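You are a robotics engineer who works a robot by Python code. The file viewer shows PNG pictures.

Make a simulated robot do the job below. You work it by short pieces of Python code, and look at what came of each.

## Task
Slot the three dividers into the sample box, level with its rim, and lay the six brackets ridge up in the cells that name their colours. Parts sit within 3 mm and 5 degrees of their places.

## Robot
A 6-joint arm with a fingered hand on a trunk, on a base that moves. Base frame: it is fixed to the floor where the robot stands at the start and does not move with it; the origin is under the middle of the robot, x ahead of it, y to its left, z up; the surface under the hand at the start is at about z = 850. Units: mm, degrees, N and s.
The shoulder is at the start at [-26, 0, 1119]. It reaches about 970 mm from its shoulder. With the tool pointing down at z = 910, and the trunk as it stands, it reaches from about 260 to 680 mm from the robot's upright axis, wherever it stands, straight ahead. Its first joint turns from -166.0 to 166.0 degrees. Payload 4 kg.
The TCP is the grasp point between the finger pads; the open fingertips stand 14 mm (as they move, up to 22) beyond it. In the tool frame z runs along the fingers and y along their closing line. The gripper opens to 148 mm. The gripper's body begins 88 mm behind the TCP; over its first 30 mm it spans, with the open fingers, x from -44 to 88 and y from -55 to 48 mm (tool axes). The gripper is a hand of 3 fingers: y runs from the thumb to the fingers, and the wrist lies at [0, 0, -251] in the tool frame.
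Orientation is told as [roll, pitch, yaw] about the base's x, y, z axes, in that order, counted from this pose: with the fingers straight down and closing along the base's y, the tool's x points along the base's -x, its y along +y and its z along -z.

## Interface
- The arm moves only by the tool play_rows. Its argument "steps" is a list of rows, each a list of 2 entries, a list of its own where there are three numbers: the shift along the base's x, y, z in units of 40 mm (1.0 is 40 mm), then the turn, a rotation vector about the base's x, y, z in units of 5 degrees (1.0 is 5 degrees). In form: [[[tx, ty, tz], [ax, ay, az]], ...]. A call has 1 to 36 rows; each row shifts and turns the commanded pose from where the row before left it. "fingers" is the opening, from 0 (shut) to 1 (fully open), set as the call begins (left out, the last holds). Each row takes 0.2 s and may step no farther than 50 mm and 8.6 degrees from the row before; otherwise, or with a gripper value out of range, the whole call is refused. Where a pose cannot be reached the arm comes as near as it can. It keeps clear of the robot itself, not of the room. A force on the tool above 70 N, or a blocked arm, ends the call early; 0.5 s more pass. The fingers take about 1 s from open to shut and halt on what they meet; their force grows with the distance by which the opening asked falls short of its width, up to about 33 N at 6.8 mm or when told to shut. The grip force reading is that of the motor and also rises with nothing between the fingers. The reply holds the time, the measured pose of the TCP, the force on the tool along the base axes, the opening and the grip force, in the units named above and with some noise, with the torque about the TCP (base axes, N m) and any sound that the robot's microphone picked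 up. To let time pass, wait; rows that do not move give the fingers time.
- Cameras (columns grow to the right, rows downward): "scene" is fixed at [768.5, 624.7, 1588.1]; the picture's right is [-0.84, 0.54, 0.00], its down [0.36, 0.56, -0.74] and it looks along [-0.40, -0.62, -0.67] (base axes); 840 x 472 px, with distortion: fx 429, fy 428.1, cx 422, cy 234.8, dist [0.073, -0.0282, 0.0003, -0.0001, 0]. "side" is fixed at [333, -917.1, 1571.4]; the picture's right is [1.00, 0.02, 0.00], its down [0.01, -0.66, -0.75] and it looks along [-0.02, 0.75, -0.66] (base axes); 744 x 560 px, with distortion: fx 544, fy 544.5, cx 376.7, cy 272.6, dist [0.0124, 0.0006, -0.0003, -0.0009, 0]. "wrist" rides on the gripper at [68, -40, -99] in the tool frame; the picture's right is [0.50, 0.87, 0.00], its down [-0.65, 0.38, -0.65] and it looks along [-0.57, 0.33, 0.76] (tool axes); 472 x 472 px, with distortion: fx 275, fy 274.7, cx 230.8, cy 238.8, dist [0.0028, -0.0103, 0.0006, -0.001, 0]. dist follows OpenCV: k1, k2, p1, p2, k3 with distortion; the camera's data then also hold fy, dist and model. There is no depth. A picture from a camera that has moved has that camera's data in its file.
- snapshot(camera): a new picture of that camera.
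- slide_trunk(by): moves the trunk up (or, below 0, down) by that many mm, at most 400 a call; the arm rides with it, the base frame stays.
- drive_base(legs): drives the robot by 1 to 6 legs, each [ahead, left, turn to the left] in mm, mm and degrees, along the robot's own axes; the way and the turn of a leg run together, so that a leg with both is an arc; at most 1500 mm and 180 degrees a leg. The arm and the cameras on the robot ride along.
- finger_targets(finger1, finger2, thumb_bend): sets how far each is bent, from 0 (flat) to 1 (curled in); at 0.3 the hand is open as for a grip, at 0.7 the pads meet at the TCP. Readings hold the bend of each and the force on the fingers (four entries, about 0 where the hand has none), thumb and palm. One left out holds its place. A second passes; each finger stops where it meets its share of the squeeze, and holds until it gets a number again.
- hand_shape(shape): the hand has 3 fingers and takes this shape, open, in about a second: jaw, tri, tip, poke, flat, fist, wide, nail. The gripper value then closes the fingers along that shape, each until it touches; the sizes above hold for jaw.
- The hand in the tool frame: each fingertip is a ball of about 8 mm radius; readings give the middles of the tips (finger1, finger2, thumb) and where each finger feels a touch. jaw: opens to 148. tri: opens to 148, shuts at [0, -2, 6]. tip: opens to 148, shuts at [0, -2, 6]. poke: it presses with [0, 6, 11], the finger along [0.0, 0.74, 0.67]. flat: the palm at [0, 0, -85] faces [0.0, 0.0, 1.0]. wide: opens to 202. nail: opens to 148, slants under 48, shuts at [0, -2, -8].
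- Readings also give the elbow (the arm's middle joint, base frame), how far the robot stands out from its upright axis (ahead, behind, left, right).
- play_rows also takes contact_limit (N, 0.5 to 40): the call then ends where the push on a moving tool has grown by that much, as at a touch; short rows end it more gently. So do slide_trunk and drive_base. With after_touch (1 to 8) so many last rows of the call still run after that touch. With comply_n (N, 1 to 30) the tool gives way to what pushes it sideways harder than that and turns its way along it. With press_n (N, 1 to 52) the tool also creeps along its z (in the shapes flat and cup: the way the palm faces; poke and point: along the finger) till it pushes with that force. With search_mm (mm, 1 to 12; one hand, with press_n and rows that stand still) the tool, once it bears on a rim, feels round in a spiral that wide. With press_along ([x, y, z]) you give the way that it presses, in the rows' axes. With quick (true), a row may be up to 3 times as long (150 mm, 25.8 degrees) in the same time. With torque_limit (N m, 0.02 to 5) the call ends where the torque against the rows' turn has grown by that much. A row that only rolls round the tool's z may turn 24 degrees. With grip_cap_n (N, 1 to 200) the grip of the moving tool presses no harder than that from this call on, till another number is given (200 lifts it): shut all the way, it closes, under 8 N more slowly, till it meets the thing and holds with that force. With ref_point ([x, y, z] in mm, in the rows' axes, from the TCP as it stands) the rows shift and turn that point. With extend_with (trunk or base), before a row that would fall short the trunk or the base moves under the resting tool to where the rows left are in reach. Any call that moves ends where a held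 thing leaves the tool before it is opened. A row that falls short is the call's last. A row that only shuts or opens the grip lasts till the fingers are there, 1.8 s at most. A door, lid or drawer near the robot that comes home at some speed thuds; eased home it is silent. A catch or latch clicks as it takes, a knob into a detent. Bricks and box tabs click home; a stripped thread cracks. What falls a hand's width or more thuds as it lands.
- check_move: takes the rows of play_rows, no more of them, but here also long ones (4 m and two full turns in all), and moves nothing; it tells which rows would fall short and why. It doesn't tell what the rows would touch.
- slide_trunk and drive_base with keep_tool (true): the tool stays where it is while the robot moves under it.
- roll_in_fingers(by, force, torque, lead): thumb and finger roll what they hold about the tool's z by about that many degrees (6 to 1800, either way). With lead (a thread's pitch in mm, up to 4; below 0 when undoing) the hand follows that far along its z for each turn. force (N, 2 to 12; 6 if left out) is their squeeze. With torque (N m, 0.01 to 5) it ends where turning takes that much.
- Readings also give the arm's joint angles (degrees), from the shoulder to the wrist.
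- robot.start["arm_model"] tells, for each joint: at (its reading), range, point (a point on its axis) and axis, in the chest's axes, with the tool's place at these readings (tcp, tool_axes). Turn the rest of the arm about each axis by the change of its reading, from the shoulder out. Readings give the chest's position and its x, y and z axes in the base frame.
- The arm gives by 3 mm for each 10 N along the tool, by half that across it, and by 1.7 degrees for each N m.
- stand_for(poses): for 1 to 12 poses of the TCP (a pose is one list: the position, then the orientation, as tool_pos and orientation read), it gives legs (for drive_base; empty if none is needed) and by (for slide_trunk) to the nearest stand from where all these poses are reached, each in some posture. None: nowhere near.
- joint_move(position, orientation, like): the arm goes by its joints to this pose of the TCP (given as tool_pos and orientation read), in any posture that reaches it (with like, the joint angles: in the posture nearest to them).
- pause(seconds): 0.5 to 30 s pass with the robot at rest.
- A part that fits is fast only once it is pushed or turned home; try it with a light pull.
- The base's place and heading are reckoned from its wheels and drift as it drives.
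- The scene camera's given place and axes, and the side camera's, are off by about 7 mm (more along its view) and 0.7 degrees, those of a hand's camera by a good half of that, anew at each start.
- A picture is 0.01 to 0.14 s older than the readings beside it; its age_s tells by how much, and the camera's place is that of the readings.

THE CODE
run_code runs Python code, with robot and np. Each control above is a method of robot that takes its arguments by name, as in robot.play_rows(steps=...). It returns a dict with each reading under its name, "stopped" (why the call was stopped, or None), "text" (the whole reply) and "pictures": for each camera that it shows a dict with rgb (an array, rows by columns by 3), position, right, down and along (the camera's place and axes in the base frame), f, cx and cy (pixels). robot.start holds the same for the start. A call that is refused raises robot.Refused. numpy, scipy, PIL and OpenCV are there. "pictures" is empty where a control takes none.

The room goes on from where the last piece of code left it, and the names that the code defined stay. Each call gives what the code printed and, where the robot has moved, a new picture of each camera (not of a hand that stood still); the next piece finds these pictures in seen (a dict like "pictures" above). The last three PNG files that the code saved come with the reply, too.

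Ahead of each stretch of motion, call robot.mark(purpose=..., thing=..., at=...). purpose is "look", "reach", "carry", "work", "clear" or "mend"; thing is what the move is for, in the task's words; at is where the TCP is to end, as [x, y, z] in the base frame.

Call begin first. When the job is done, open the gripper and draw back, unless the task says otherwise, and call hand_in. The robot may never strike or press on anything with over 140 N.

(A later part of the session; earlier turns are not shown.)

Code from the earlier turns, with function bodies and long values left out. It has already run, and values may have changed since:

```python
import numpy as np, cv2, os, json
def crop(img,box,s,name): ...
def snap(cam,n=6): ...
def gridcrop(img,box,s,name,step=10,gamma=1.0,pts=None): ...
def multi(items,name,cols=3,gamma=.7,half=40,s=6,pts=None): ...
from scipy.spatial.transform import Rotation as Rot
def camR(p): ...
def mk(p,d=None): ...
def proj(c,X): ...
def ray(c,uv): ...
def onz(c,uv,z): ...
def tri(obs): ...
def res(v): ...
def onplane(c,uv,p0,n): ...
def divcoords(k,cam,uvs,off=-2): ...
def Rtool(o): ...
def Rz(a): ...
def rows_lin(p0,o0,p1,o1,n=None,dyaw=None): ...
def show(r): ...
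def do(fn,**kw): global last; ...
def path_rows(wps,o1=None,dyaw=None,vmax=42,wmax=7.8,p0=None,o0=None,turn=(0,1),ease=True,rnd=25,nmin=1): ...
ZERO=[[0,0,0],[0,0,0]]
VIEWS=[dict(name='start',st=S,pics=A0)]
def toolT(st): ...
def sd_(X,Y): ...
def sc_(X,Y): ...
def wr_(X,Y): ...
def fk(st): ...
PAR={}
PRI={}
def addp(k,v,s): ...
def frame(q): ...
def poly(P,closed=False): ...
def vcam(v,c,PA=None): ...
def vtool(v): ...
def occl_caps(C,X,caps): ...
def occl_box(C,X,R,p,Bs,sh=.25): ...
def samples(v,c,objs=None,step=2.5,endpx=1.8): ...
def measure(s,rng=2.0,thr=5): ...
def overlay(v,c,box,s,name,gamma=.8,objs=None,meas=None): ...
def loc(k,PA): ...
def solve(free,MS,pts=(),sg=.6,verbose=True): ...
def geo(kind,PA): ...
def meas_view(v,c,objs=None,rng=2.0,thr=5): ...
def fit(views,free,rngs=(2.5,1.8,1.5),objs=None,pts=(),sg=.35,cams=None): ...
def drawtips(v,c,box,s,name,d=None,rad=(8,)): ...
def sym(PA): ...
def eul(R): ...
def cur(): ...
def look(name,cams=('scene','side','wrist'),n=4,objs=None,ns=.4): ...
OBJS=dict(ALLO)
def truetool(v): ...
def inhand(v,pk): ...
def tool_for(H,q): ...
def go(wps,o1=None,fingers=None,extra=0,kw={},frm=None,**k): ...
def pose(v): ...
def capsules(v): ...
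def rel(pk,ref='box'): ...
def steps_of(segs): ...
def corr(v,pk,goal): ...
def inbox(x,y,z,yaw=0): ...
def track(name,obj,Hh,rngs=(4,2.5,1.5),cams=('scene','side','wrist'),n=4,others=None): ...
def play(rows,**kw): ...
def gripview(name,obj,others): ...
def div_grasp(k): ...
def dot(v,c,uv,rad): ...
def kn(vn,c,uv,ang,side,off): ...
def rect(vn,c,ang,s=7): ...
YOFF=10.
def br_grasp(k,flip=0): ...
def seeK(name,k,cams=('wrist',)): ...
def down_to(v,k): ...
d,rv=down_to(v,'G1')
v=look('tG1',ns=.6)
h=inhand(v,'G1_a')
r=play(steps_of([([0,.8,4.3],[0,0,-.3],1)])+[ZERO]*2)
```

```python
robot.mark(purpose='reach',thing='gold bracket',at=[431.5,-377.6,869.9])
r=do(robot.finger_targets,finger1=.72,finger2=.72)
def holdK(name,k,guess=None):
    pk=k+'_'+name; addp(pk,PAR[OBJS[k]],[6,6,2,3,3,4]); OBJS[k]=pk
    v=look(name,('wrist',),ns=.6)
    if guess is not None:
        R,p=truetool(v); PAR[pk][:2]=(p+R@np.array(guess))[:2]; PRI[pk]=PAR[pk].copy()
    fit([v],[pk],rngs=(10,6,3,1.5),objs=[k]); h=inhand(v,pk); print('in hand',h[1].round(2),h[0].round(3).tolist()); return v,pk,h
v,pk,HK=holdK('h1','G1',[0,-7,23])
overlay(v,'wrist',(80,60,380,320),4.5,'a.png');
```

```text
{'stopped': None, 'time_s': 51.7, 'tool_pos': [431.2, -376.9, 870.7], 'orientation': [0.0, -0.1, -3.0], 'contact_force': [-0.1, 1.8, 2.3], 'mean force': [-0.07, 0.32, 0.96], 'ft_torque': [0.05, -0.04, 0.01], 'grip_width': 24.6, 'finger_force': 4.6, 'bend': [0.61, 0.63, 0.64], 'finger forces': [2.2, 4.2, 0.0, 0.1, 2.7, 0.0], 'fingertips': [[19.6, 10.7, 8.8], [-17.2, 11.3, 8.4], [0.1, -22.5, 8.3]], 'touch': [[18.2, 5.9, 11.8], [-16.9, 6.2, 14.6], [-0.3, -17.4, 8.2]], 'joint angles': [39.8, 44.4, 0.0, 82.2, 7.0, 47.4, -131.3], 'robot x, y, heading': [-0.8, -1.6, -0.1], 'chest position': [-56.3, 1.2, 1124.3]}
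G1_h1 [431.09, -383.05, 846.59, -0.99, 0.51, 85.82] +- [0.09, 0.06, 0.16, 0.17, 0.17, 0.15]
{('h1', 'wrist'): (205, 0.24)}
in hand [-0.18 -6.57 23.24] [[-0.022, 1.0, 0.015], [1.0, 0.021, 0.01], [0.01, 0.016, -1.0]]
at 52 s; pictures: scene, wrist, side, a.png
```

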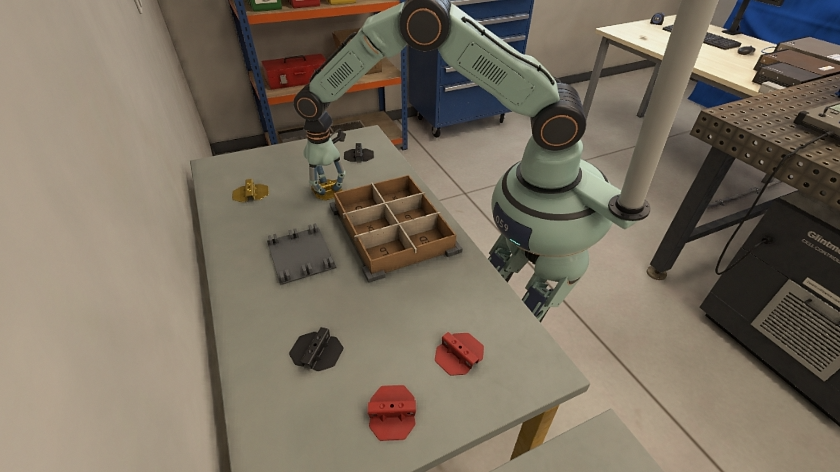

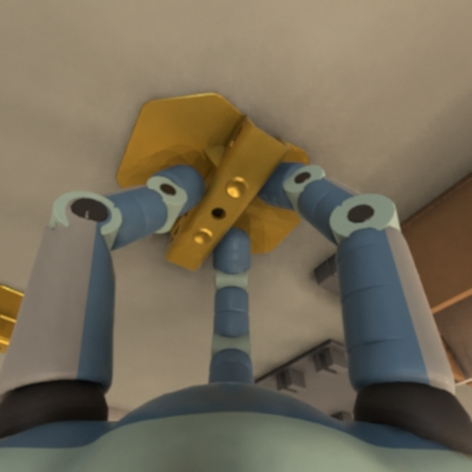

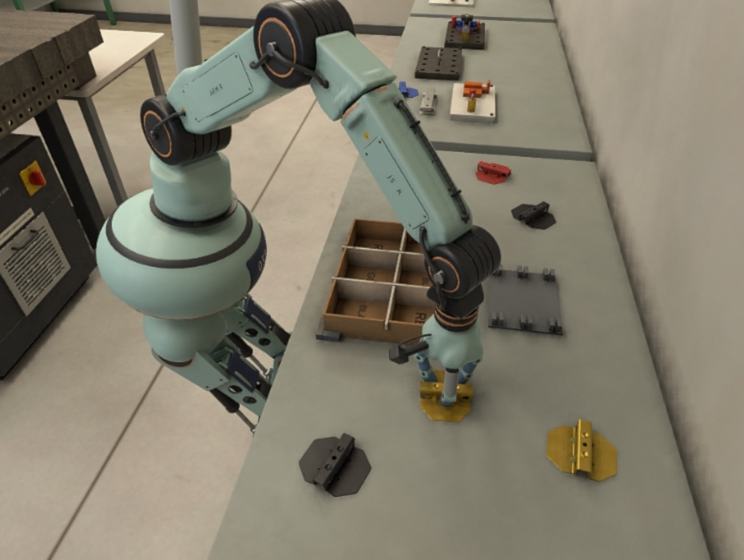

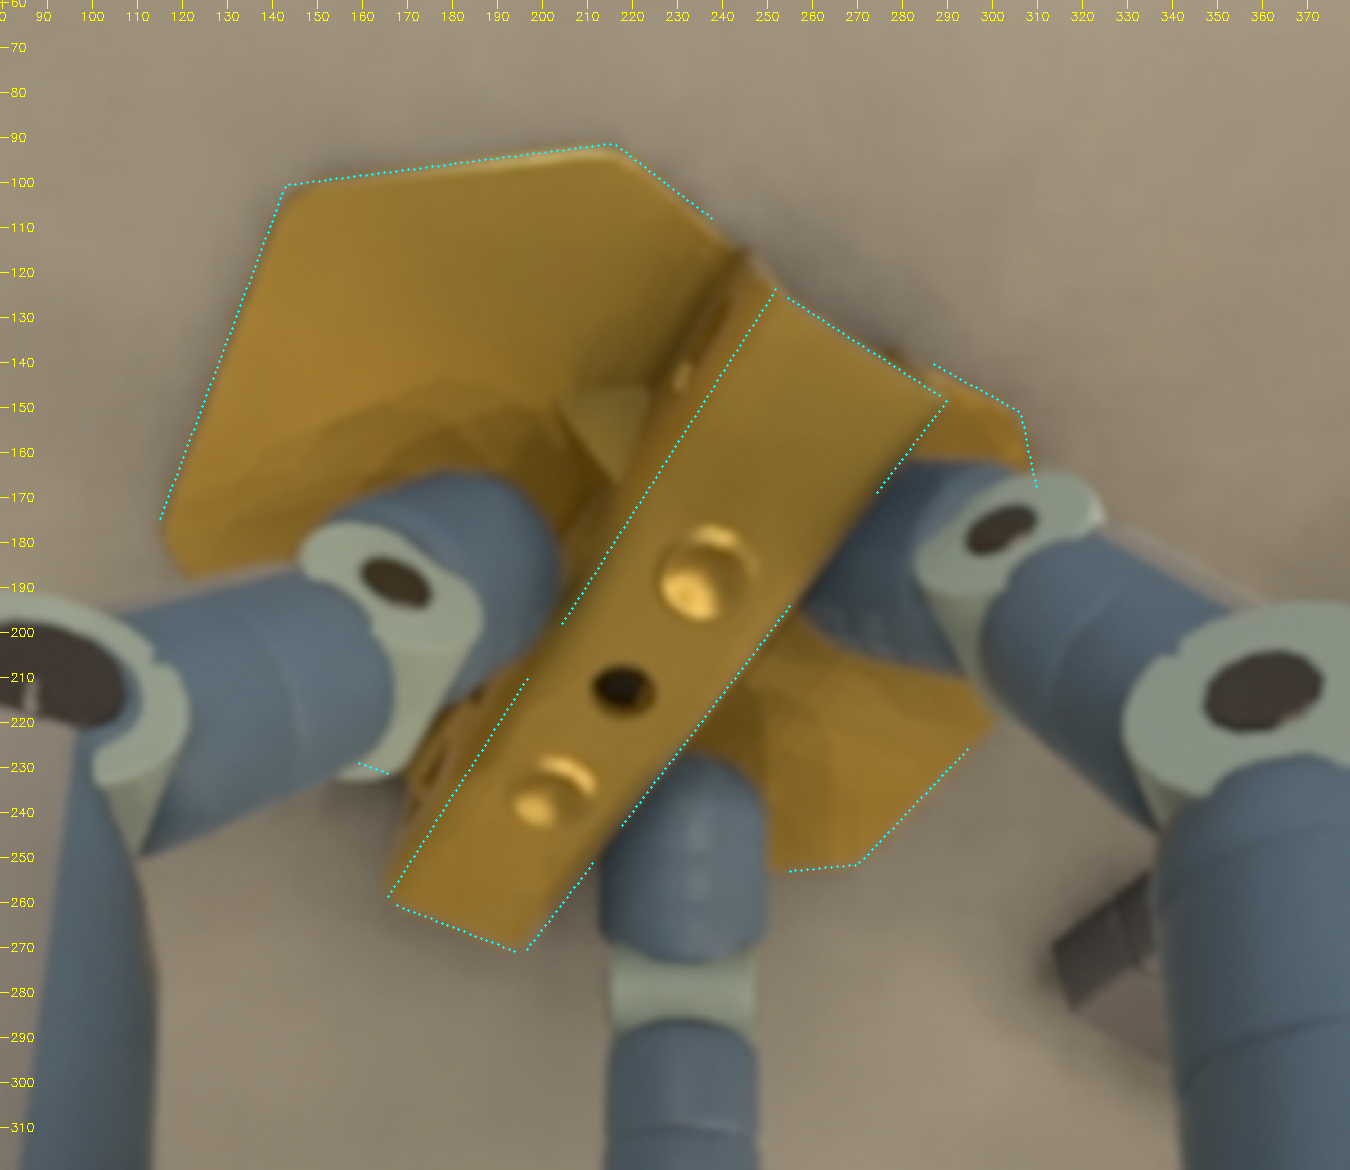

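```python
robot.mark(purpose='mend',thing='gold bracket',at=[431.2,-376.,872.5])
r=do(robot.finger_targets,finger1=.69,finger2=.69,thumb_bend=.575)
v,pk,HK=holdK('h2','G1',[0,-10,23])
overlay(v,'wrist',(80,60,380,320),4.5,'a.png');
```

```text
{'stopped': None, 'time_s': 53.0, 'tool_pos': [432.1, -379.0, 869.6], 'orientation': [0.0, -0.1, -3.0], 'contact_force': [0.1, 0.1, 0.9], 'mean force': [0.23, 0.78, 1.26], 'ft_torque': [0.0, -0.01, -0.02], 'grip_width': 31.0, 'finger_force': 0.5, 'bend': [0.65, 0.67, 0.57], 'finger forces': [0.0, 0.4, 0.0, 0.0, 0.0, 0.1], 'fingertips': [[13.6, 7.2, 7.9], [-10.3, 4.7, 7.9], [-0.9, -36.2, 7.7]], 'touch': [None, [-13.8, 0.2, 17.7], None], 'joint angles': [39.8, 44.5, 0.0, 82.2, 6.9, 47.3, -131.2], 'robot x, y, heading': [-0.8, -1.6, -0.1], 'chest position': [-56.2, 1.0, 1124.2]}
G1_h2 [429.27, -388.92, 843.8, -4.67, 6.37, 86.42] +- [0.15, 0.16, 0.32, 0.32, 0.28, 0.26]
{('h2', 'wrist'): (76, 0.38)}
in hand [  2.08 -12.4   25.97] [[-0.009, 0.997, 0.079], [0.994, 0.0, 0.11], [0.11, 0.079, -0.991]]
at 53 s; pictures: scene, wrist, side, a.png
```

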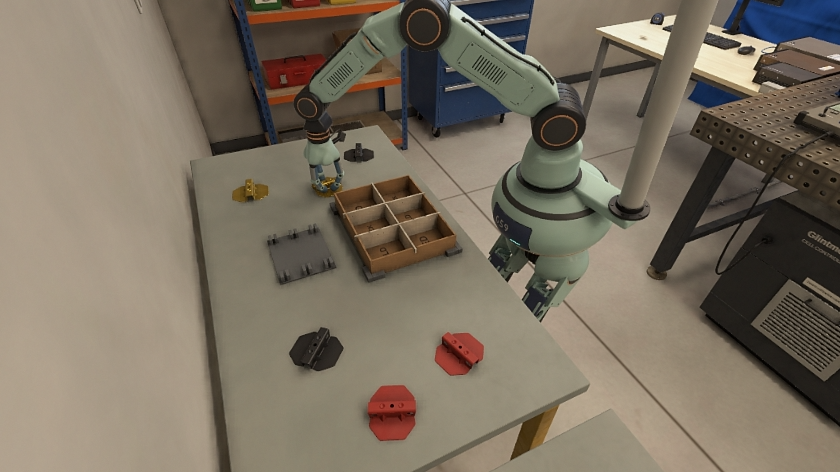

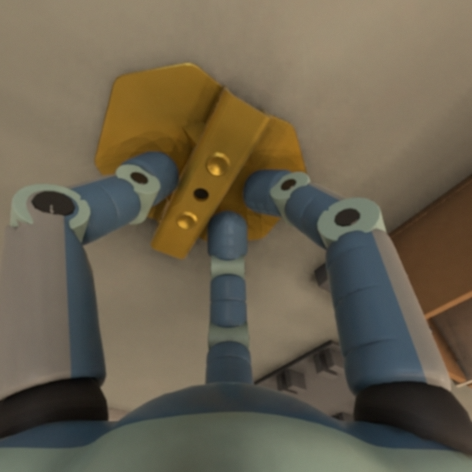

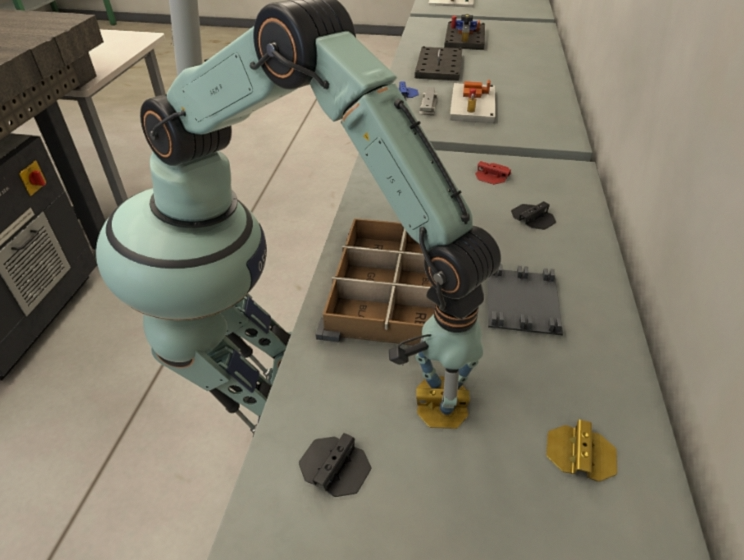

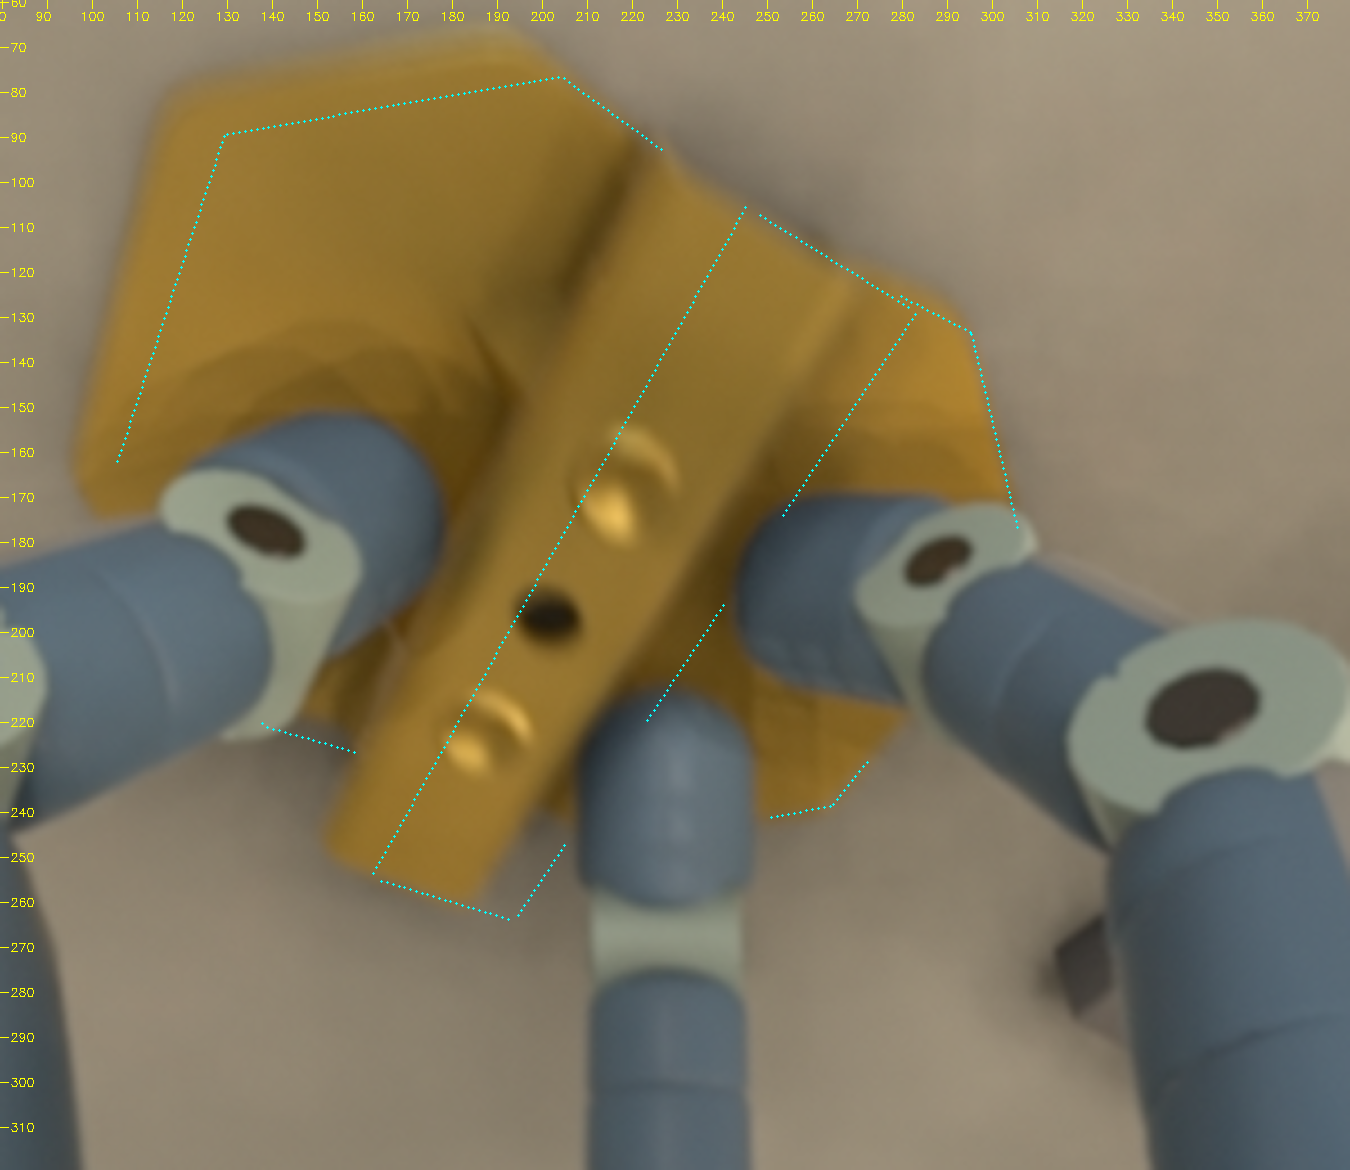

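```python
PAR['G1_h2']=PAR['G1_h1'].copy(); PAR['G1_h2'][3:5]=0; PAR['G1_h2'][5]=90
def holdK(name,k,guess=None,flat=False,yaw=None):
    pk=k+'_'+name; q=PAR[OBJS[k]].copy()
    if flat: q[2]=846.8; q[3:5]=0
    if yaw is not None: q[5]=yaw
    addp(pk,q,[6,6,1,.2,.2,6] if flat else [6,6,2,3,3,4]); OBJS[k]=pk
    v=look(name,('wrist',),ns=.6)
    if guess is not None:
        R,p=truetool(v); PAR[pk][:2]=(p+R@np.array(guess))[:2]; PRI[pk]=PAR[pk].copy()
    fit([v],[pk],rngs=(10,6,3,1.5),objs=[k]); h=inhand(v,pk); print('in hand',h[1].round(2),h[0].round(3).tolist()); return v,pk,h
v,pk,HK=holdK('h3','G1',[5,-16,23],flat=True,yaw=91)
overlay(v,'wrist',(70,40,380,320),4.5,'a.png');
```

```text
G1_h3 [425.1, -394.84, 847.61, -0.17, 0.31, 88.24] +- [0.05, 0.05, 0.13, 0.16, 0.13, 0.11]
{('h3', 'wrist'): (252, 0.26)}
in hand [  5.92 -18.54  22.17] [[0.022, 1.0, 0.002], [1.0, -0.022, 0.004], [0.004, 0.001, -1.0]]
at 54 s; pictures: a.png
```

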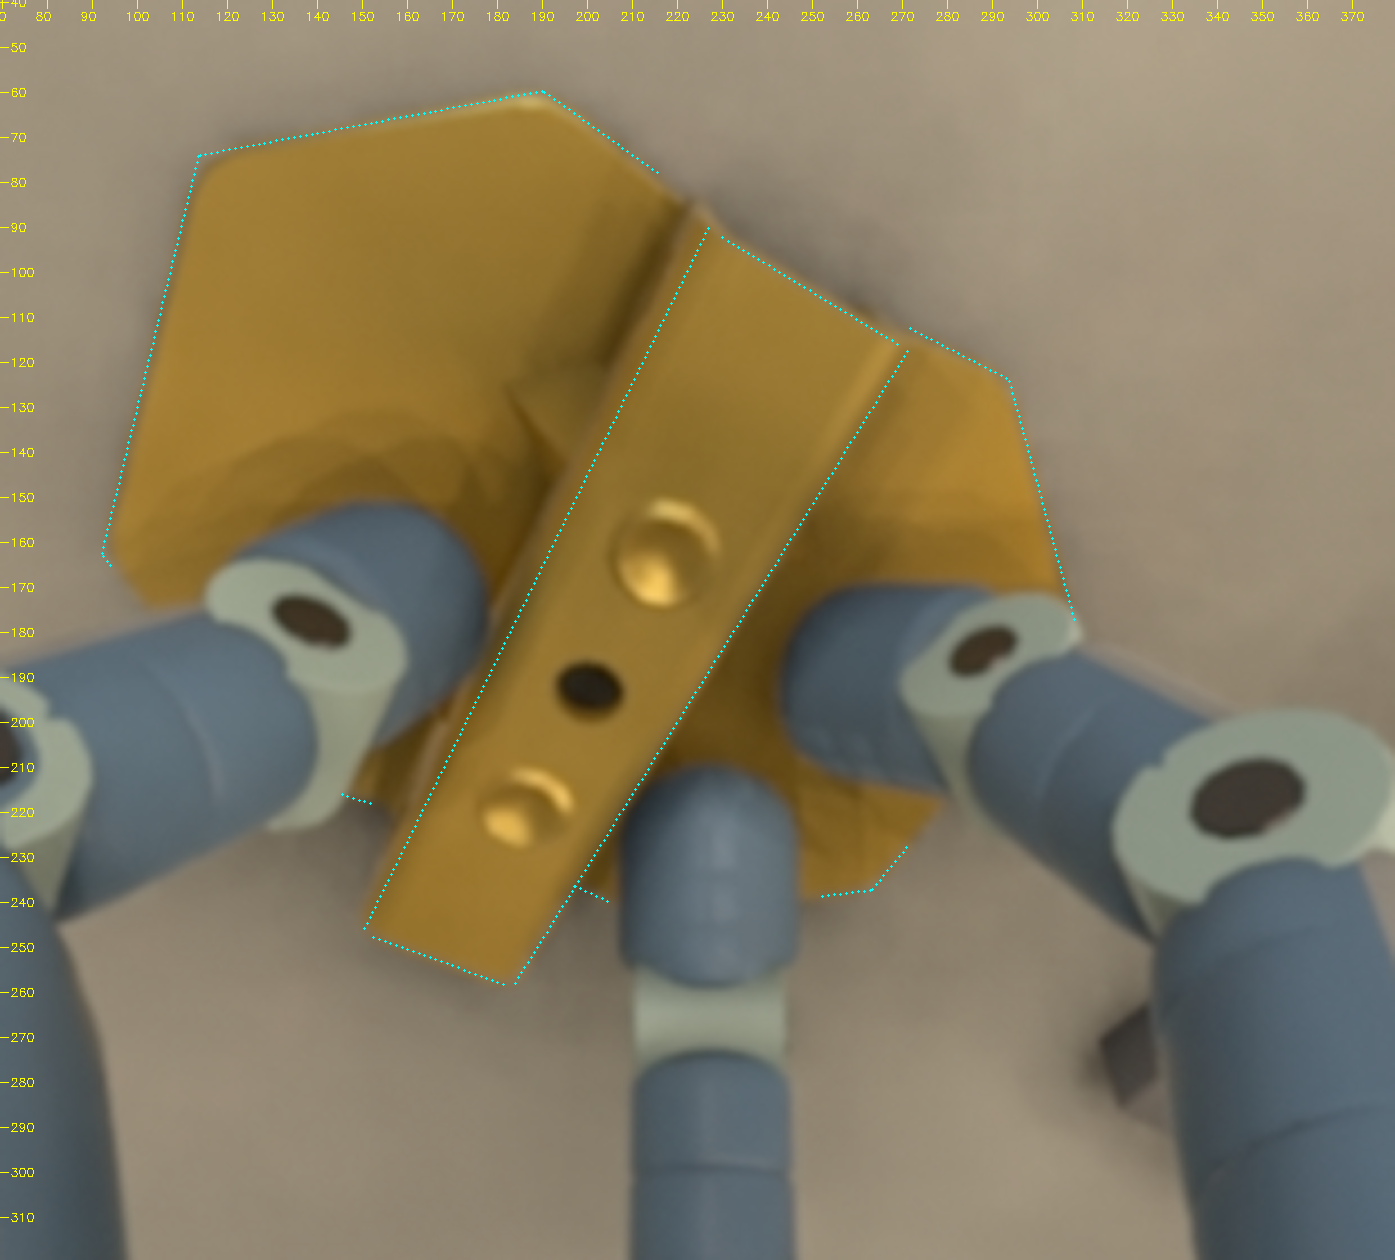

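```python
ZOFF=24.7
R,p=truetool(v); d=R@(HK[1]-np.array([0,-11.,ZOFF])); print(d)
robot.mark(purpose='mend',thing='gold bracket',at=(p+d).tolist())
r=play(steps_of([([0,0,d[2]+.3],[0,0,0],1),([d[0],d[1],0],[0,0,1.2],2)]))
v,pk,HK=holdK('h4','G1',[0,-11,ZOFF],flat=True)
```

```text
[-6.3174572  -7.21173384  2.53240171]
{'stopped': 'stopped in row 3: the held thing left the tool; the commanded pose is now the measured one', 'time_s': 54.7, 'tool_pos': [428.0, -381.6, 872.9], 'orientation': [-0.1, -0.1, -2.4], 'contact_force': [0.6, 0.8, 0.9], 'ft_torque': [0.01, -0.03, 0.0], 'grip_width': 29.4, 'finger_force': 0.6, 'bend': [0.65, 0.71, 0.57], 'finger forces': [0.1, 0.0, 0.0, 0.0, 0.4, 0.0], 'fingertips': [[13.6, 7.2, 7.9], [-5.0, 1.0, 5.9], [0.0, -34.4, 7.1]], 'touch': [None, None, [0.2, -27.2, 8.2]], 'joint angles': [40.2, 44.2, 0.0, 82.3, 7.0, 47.5, -132.3], "joints allow a turn about the tool's z of": [300.0, -40.0], 'robot x, y, heading': [-0.8, -1.6, -0.1], 'chest position': [-56.3, 1.0, 1124.2], 'stopped in row 3': 'the held thing left the tool; the commanded pose is now the measured one'}
now [ 428.   -380.95  873.61] [-0.08 -0.06 -2.41] rows 3
G1_h4 [425.85, -392.79, 845.3, 0.01, 0.03, 84.04] +- [0.13, 0.16, 0.27, 0.19, 0.19, 0.26]
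{('h4', 'wrist'): (52, 0.47)}
in hand [  1.67 -11.87  28.32] [[-0.062, 0.998, -0.001], [0.998, 0.062, -0.001], [-0.001, -0.001, -1.0]]
at 55 s; pictures: scene, wrist, side
```

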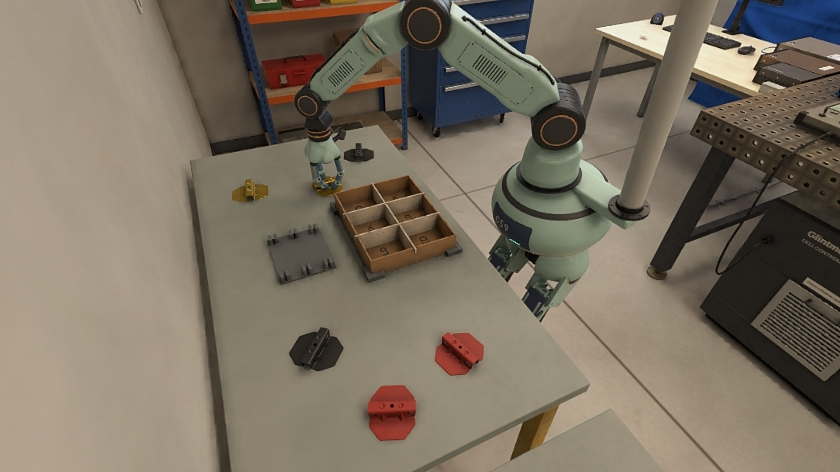

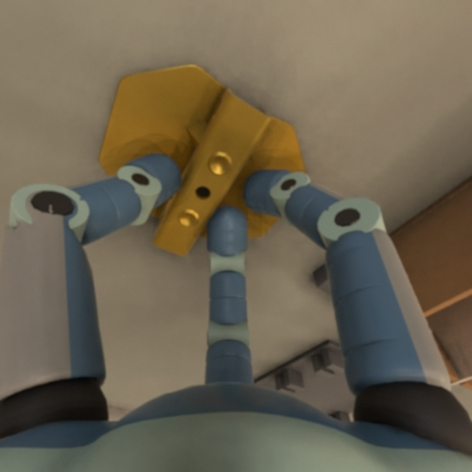

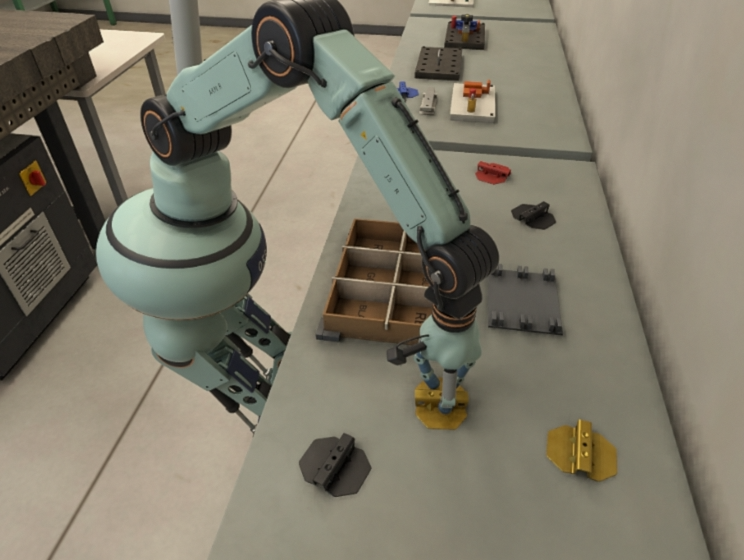

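```python
v,pk,HK=holdK('h5','G1',[5.5,-17.5,ZOFF],flat=True,yaw=89)
overlay(v,'wrist',(70,40,380,320),4.5,'a.png');
gridcrop(snap('side',3)[0]['rgb'],(390,340,500,440),11,'b.png',gamma=.8);gridcrop(snap('scene',3)[0]['rgb'],(295,145,365,205),16,'c.png',gamma=.8);
```

```text
G1_h5 [422.44, -398.07, 848.21, -0.18, 0.23, 88.2] +- [0.05, 0.05, 0.14, 0.16, 0.14, 0.12]
{('h5', 'wrist'): (235, 0.28)}
in hand [  4.86 -17.3   25.42] [[0.011, 1.0, 0.002], [1.0, -0.011, 0.003], [0.003, 0.002, -1.0]]
at 55 s; pictures: a.png, b.png, c.png
```

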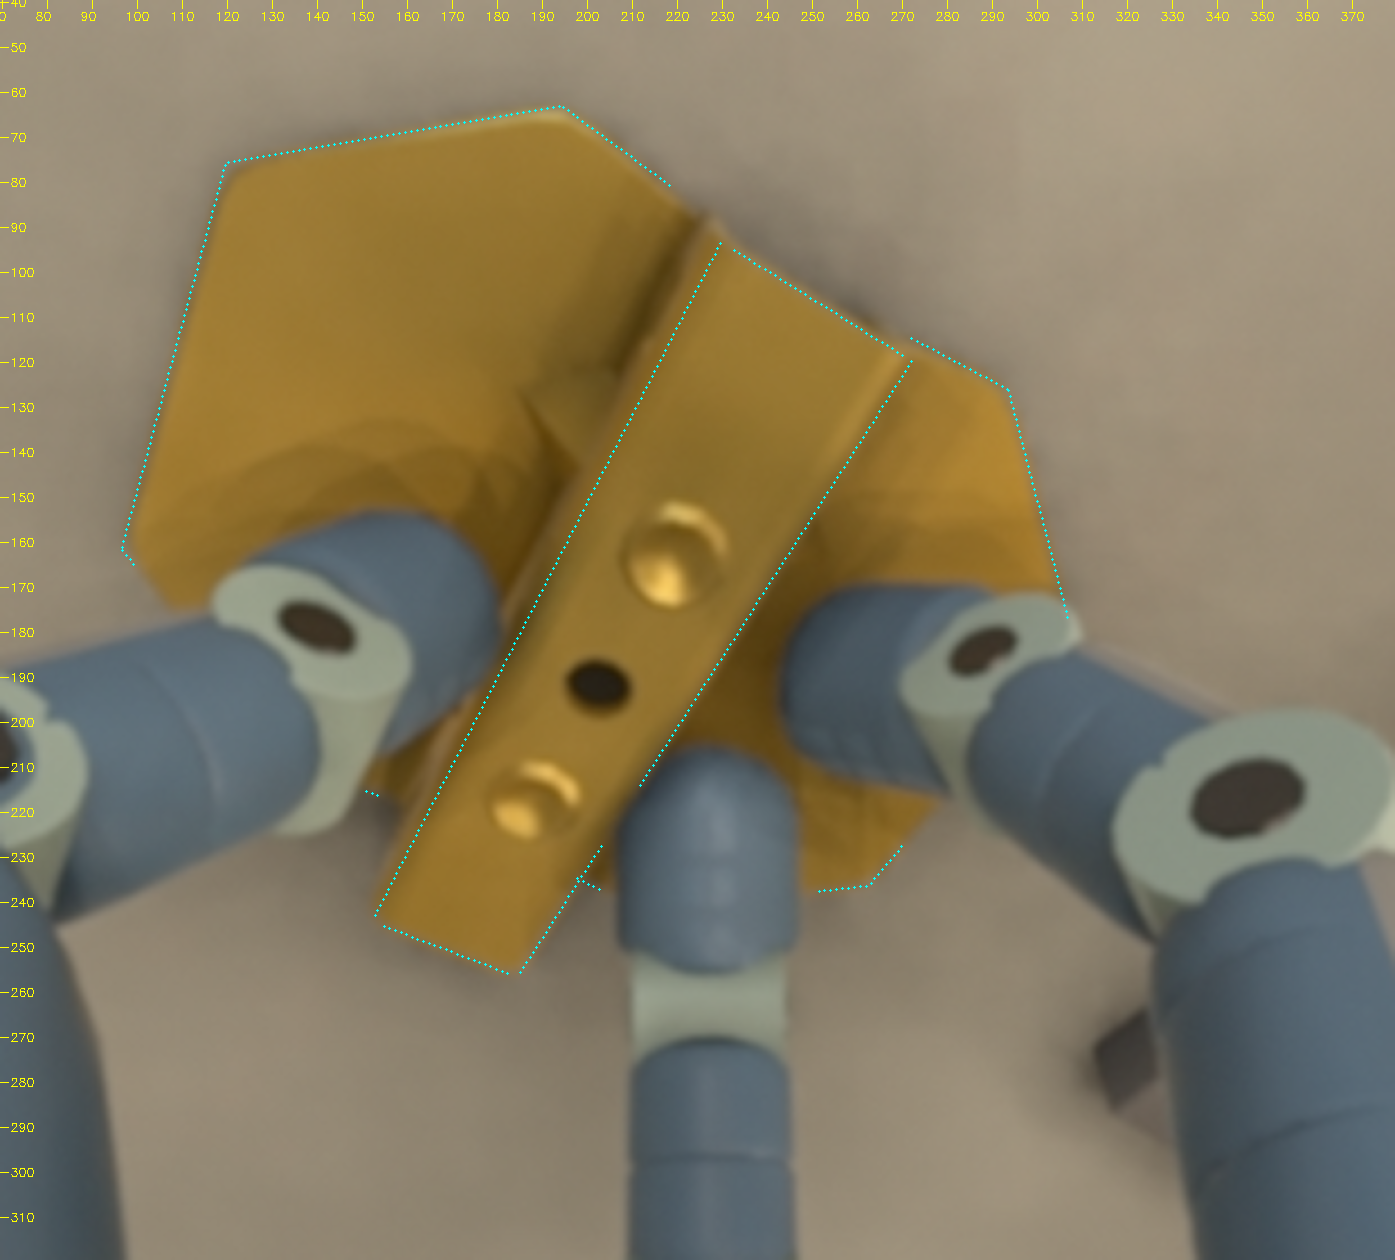

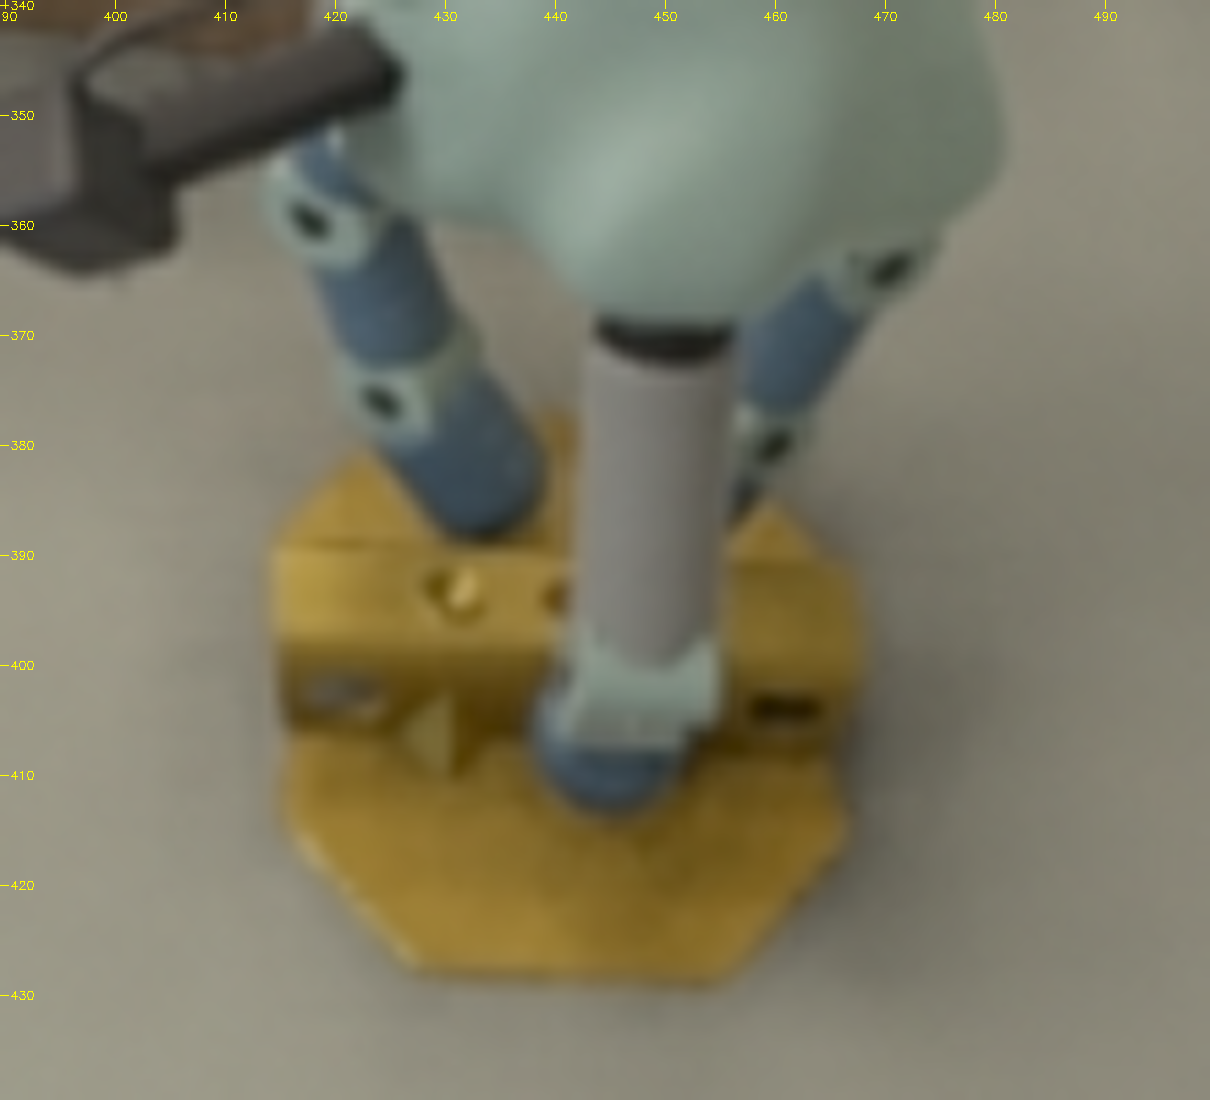

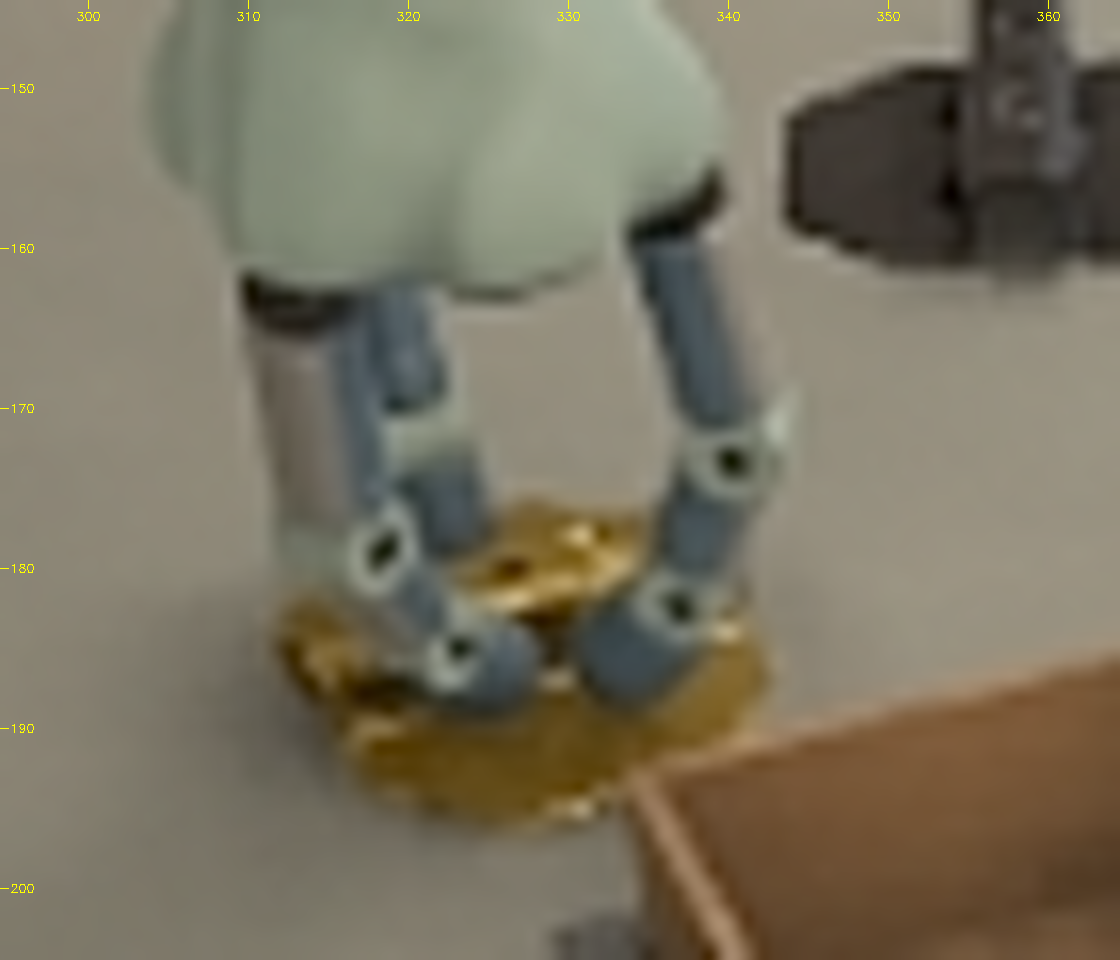

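```python
R,p=truetool(v); d=R@(HK[1]-np.array([0,-12.5,25.2])); print(d)
robot.mark(purpose='mend',thing='gold bracket',at=(p+d).tolist())
r=play(steps_of([([d[0],d[1],d[2]],[0,0,.6],1)]))
r=do(robot.finger_targets,finger1=.68,finger2=.68,thumb_bend=.68)
```

```text
[-5.05411309 -4.59459529 -0.21839579]
{'stopped': None, 'time_s': 55.4, 'tool_pos': [424.8, -385.0, 873.4], 'orientation': [0.0, -0.1, -1.9], 'contact_force': [0.4, -0.2, -0.2], 'ft_torque': [0.0, -0.04, 0.02], 'grip_width': 28.1, 'finger_force': 0.2, 'bend': [0.65, 0.71, 0.56], 'finger forces': [0.0, 0.6, 0.0, 0.0, 0.2, 0.0], 'fingertips': [[13.6, 7.2, 7.9], [-5.8, 2.1, 6.3], [-0.2, -32.5, 5.6]], 'touch': [None, [-5.2, -5.9, 6.0], None], 'joint angles': [40.9, 44.2, 0.0, 82.3, 7.1, 47.5, -133.6], "joints allow a turn about the tool's z of": [300.0, -40.0], 'robot x, y, heading': [-0.8, -1.6, -0.1], 'chest position': [-56.3, 1.0, 1124.2]}
now [ 423.73 -387.08  871.47] [-0.11 -0.12 -1.98] rows 1
{'stopped': None, 'time_s': 56.7, 'tool_pos': [424.1, -386.9, 874.2], 'orientation': [-0.1, -0.1, -1.9], 'contact_force': [-0.3, 1.1, 2.0], 'mean force': [-0.14, -0.2, 1.45], 'ft_torque': [-0.06, 0.03, 0.04], 'grip_width': 19.6, 'finger_force': 7.4, 'bend': [0.68, 0.69, 0.66], 'finger forces': [2.0, 5.9, 0.0, 0.1, 7.4, 0.0], 'fingertips': [[10.1, 5.3, 6.1], [-9.5, 5.1, 6.9], [-0.1, -26.6, 11.3]], 'touch': [[10.9, -0.2, 5.3], [-9.2, 0.2, 9.5], [0.6, -20.0, 11.6]], 'joint angles': [40.9, 44.1, 0.0, 82.4, 7.0, 47.5, -133.5], 'robot x, y, heading': [-0.8, -1.6, -0.1], 'chest position': [-56.4, 1.1, 1124.2]}
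at 57 s; pictures: scene, wrist, side
```

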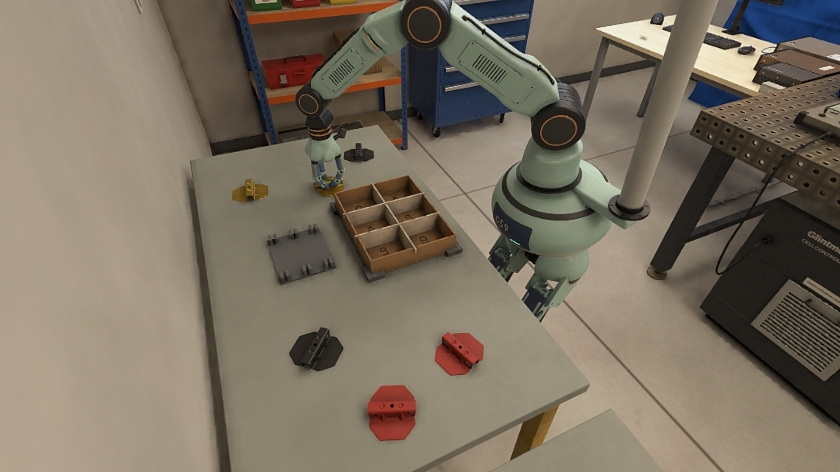

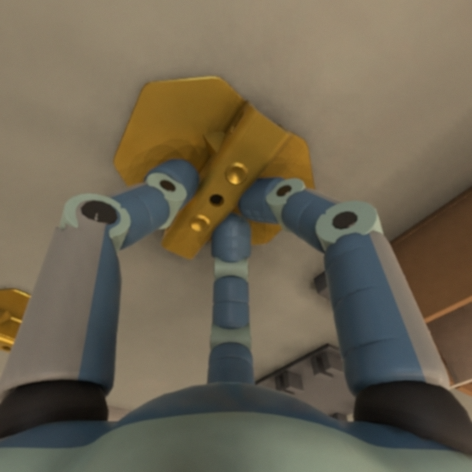

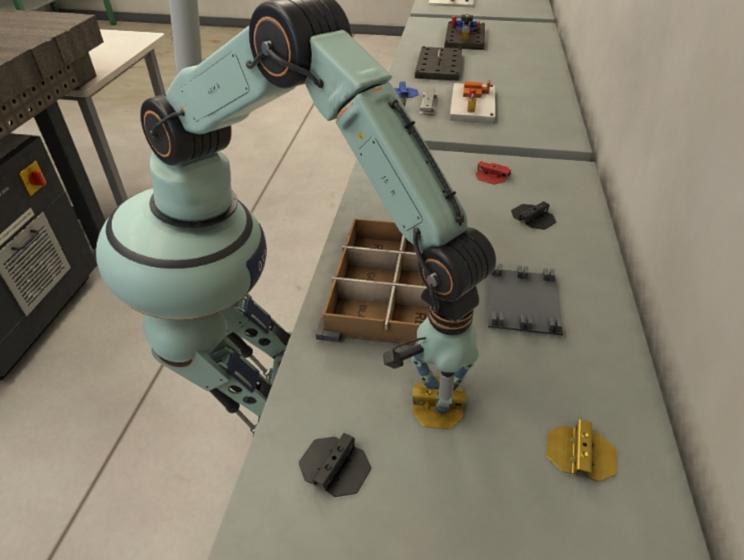

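```python
v,pk,HK=holdK('h6','G1',[0,-10,ZOFF],yaw=88)
print(Rot.from_matrix(frame(PAR[pk])[0]).as_euler('xyz',degrees=True))
overlay(v,'wrist',(70,40,380,320),4.5,'a.png');
gridcrop(snap('side',3)[0]['rgb'],(390,340,500,440),11,'b.png',gamma=.8);
VN={v['name']:v for v in VIEWS}
for nm,uv,ang in [('th mid',(97,211),-90),('th dist',(166,185),-90),('f1 mid',(344,219.5),30),('f1 dist',(283.5,190.5),30)]:
    R,p=truetool(v);a=np.radians(ang); n=R@np.array([-np.sin(a),np.cos(a),0]); side=np.sign((vcam(v,'wrist')['C']-p)@n); print(nm,kn('h6','wrist',uv,ang,side,8.3))
```

```text
G1_h6 [417.88, -395.46, 845.66, -0.61, 0.37, 85.06] +- [0.06, 0.05, 0.15, 0.15, 0.21, 0.14]
{('h6', 'wrist'): (209, 0.23)}
in hand [ 4.13 -9.94 26.27] [[-0.053, 0.999, 0.009], [0.999, 0.053, 0.005], [0.005, 0.009, -1.0]]
[-0.61335726  0.37333122 85.06121356]
th mid [ 49.3 -36. ]
th dist [33.6 -7.2]
f1 mid [ 43.6 -35.9]
f1 dist [28.9 -7. ]
at 57 s; pictures: a.png, b.png
```

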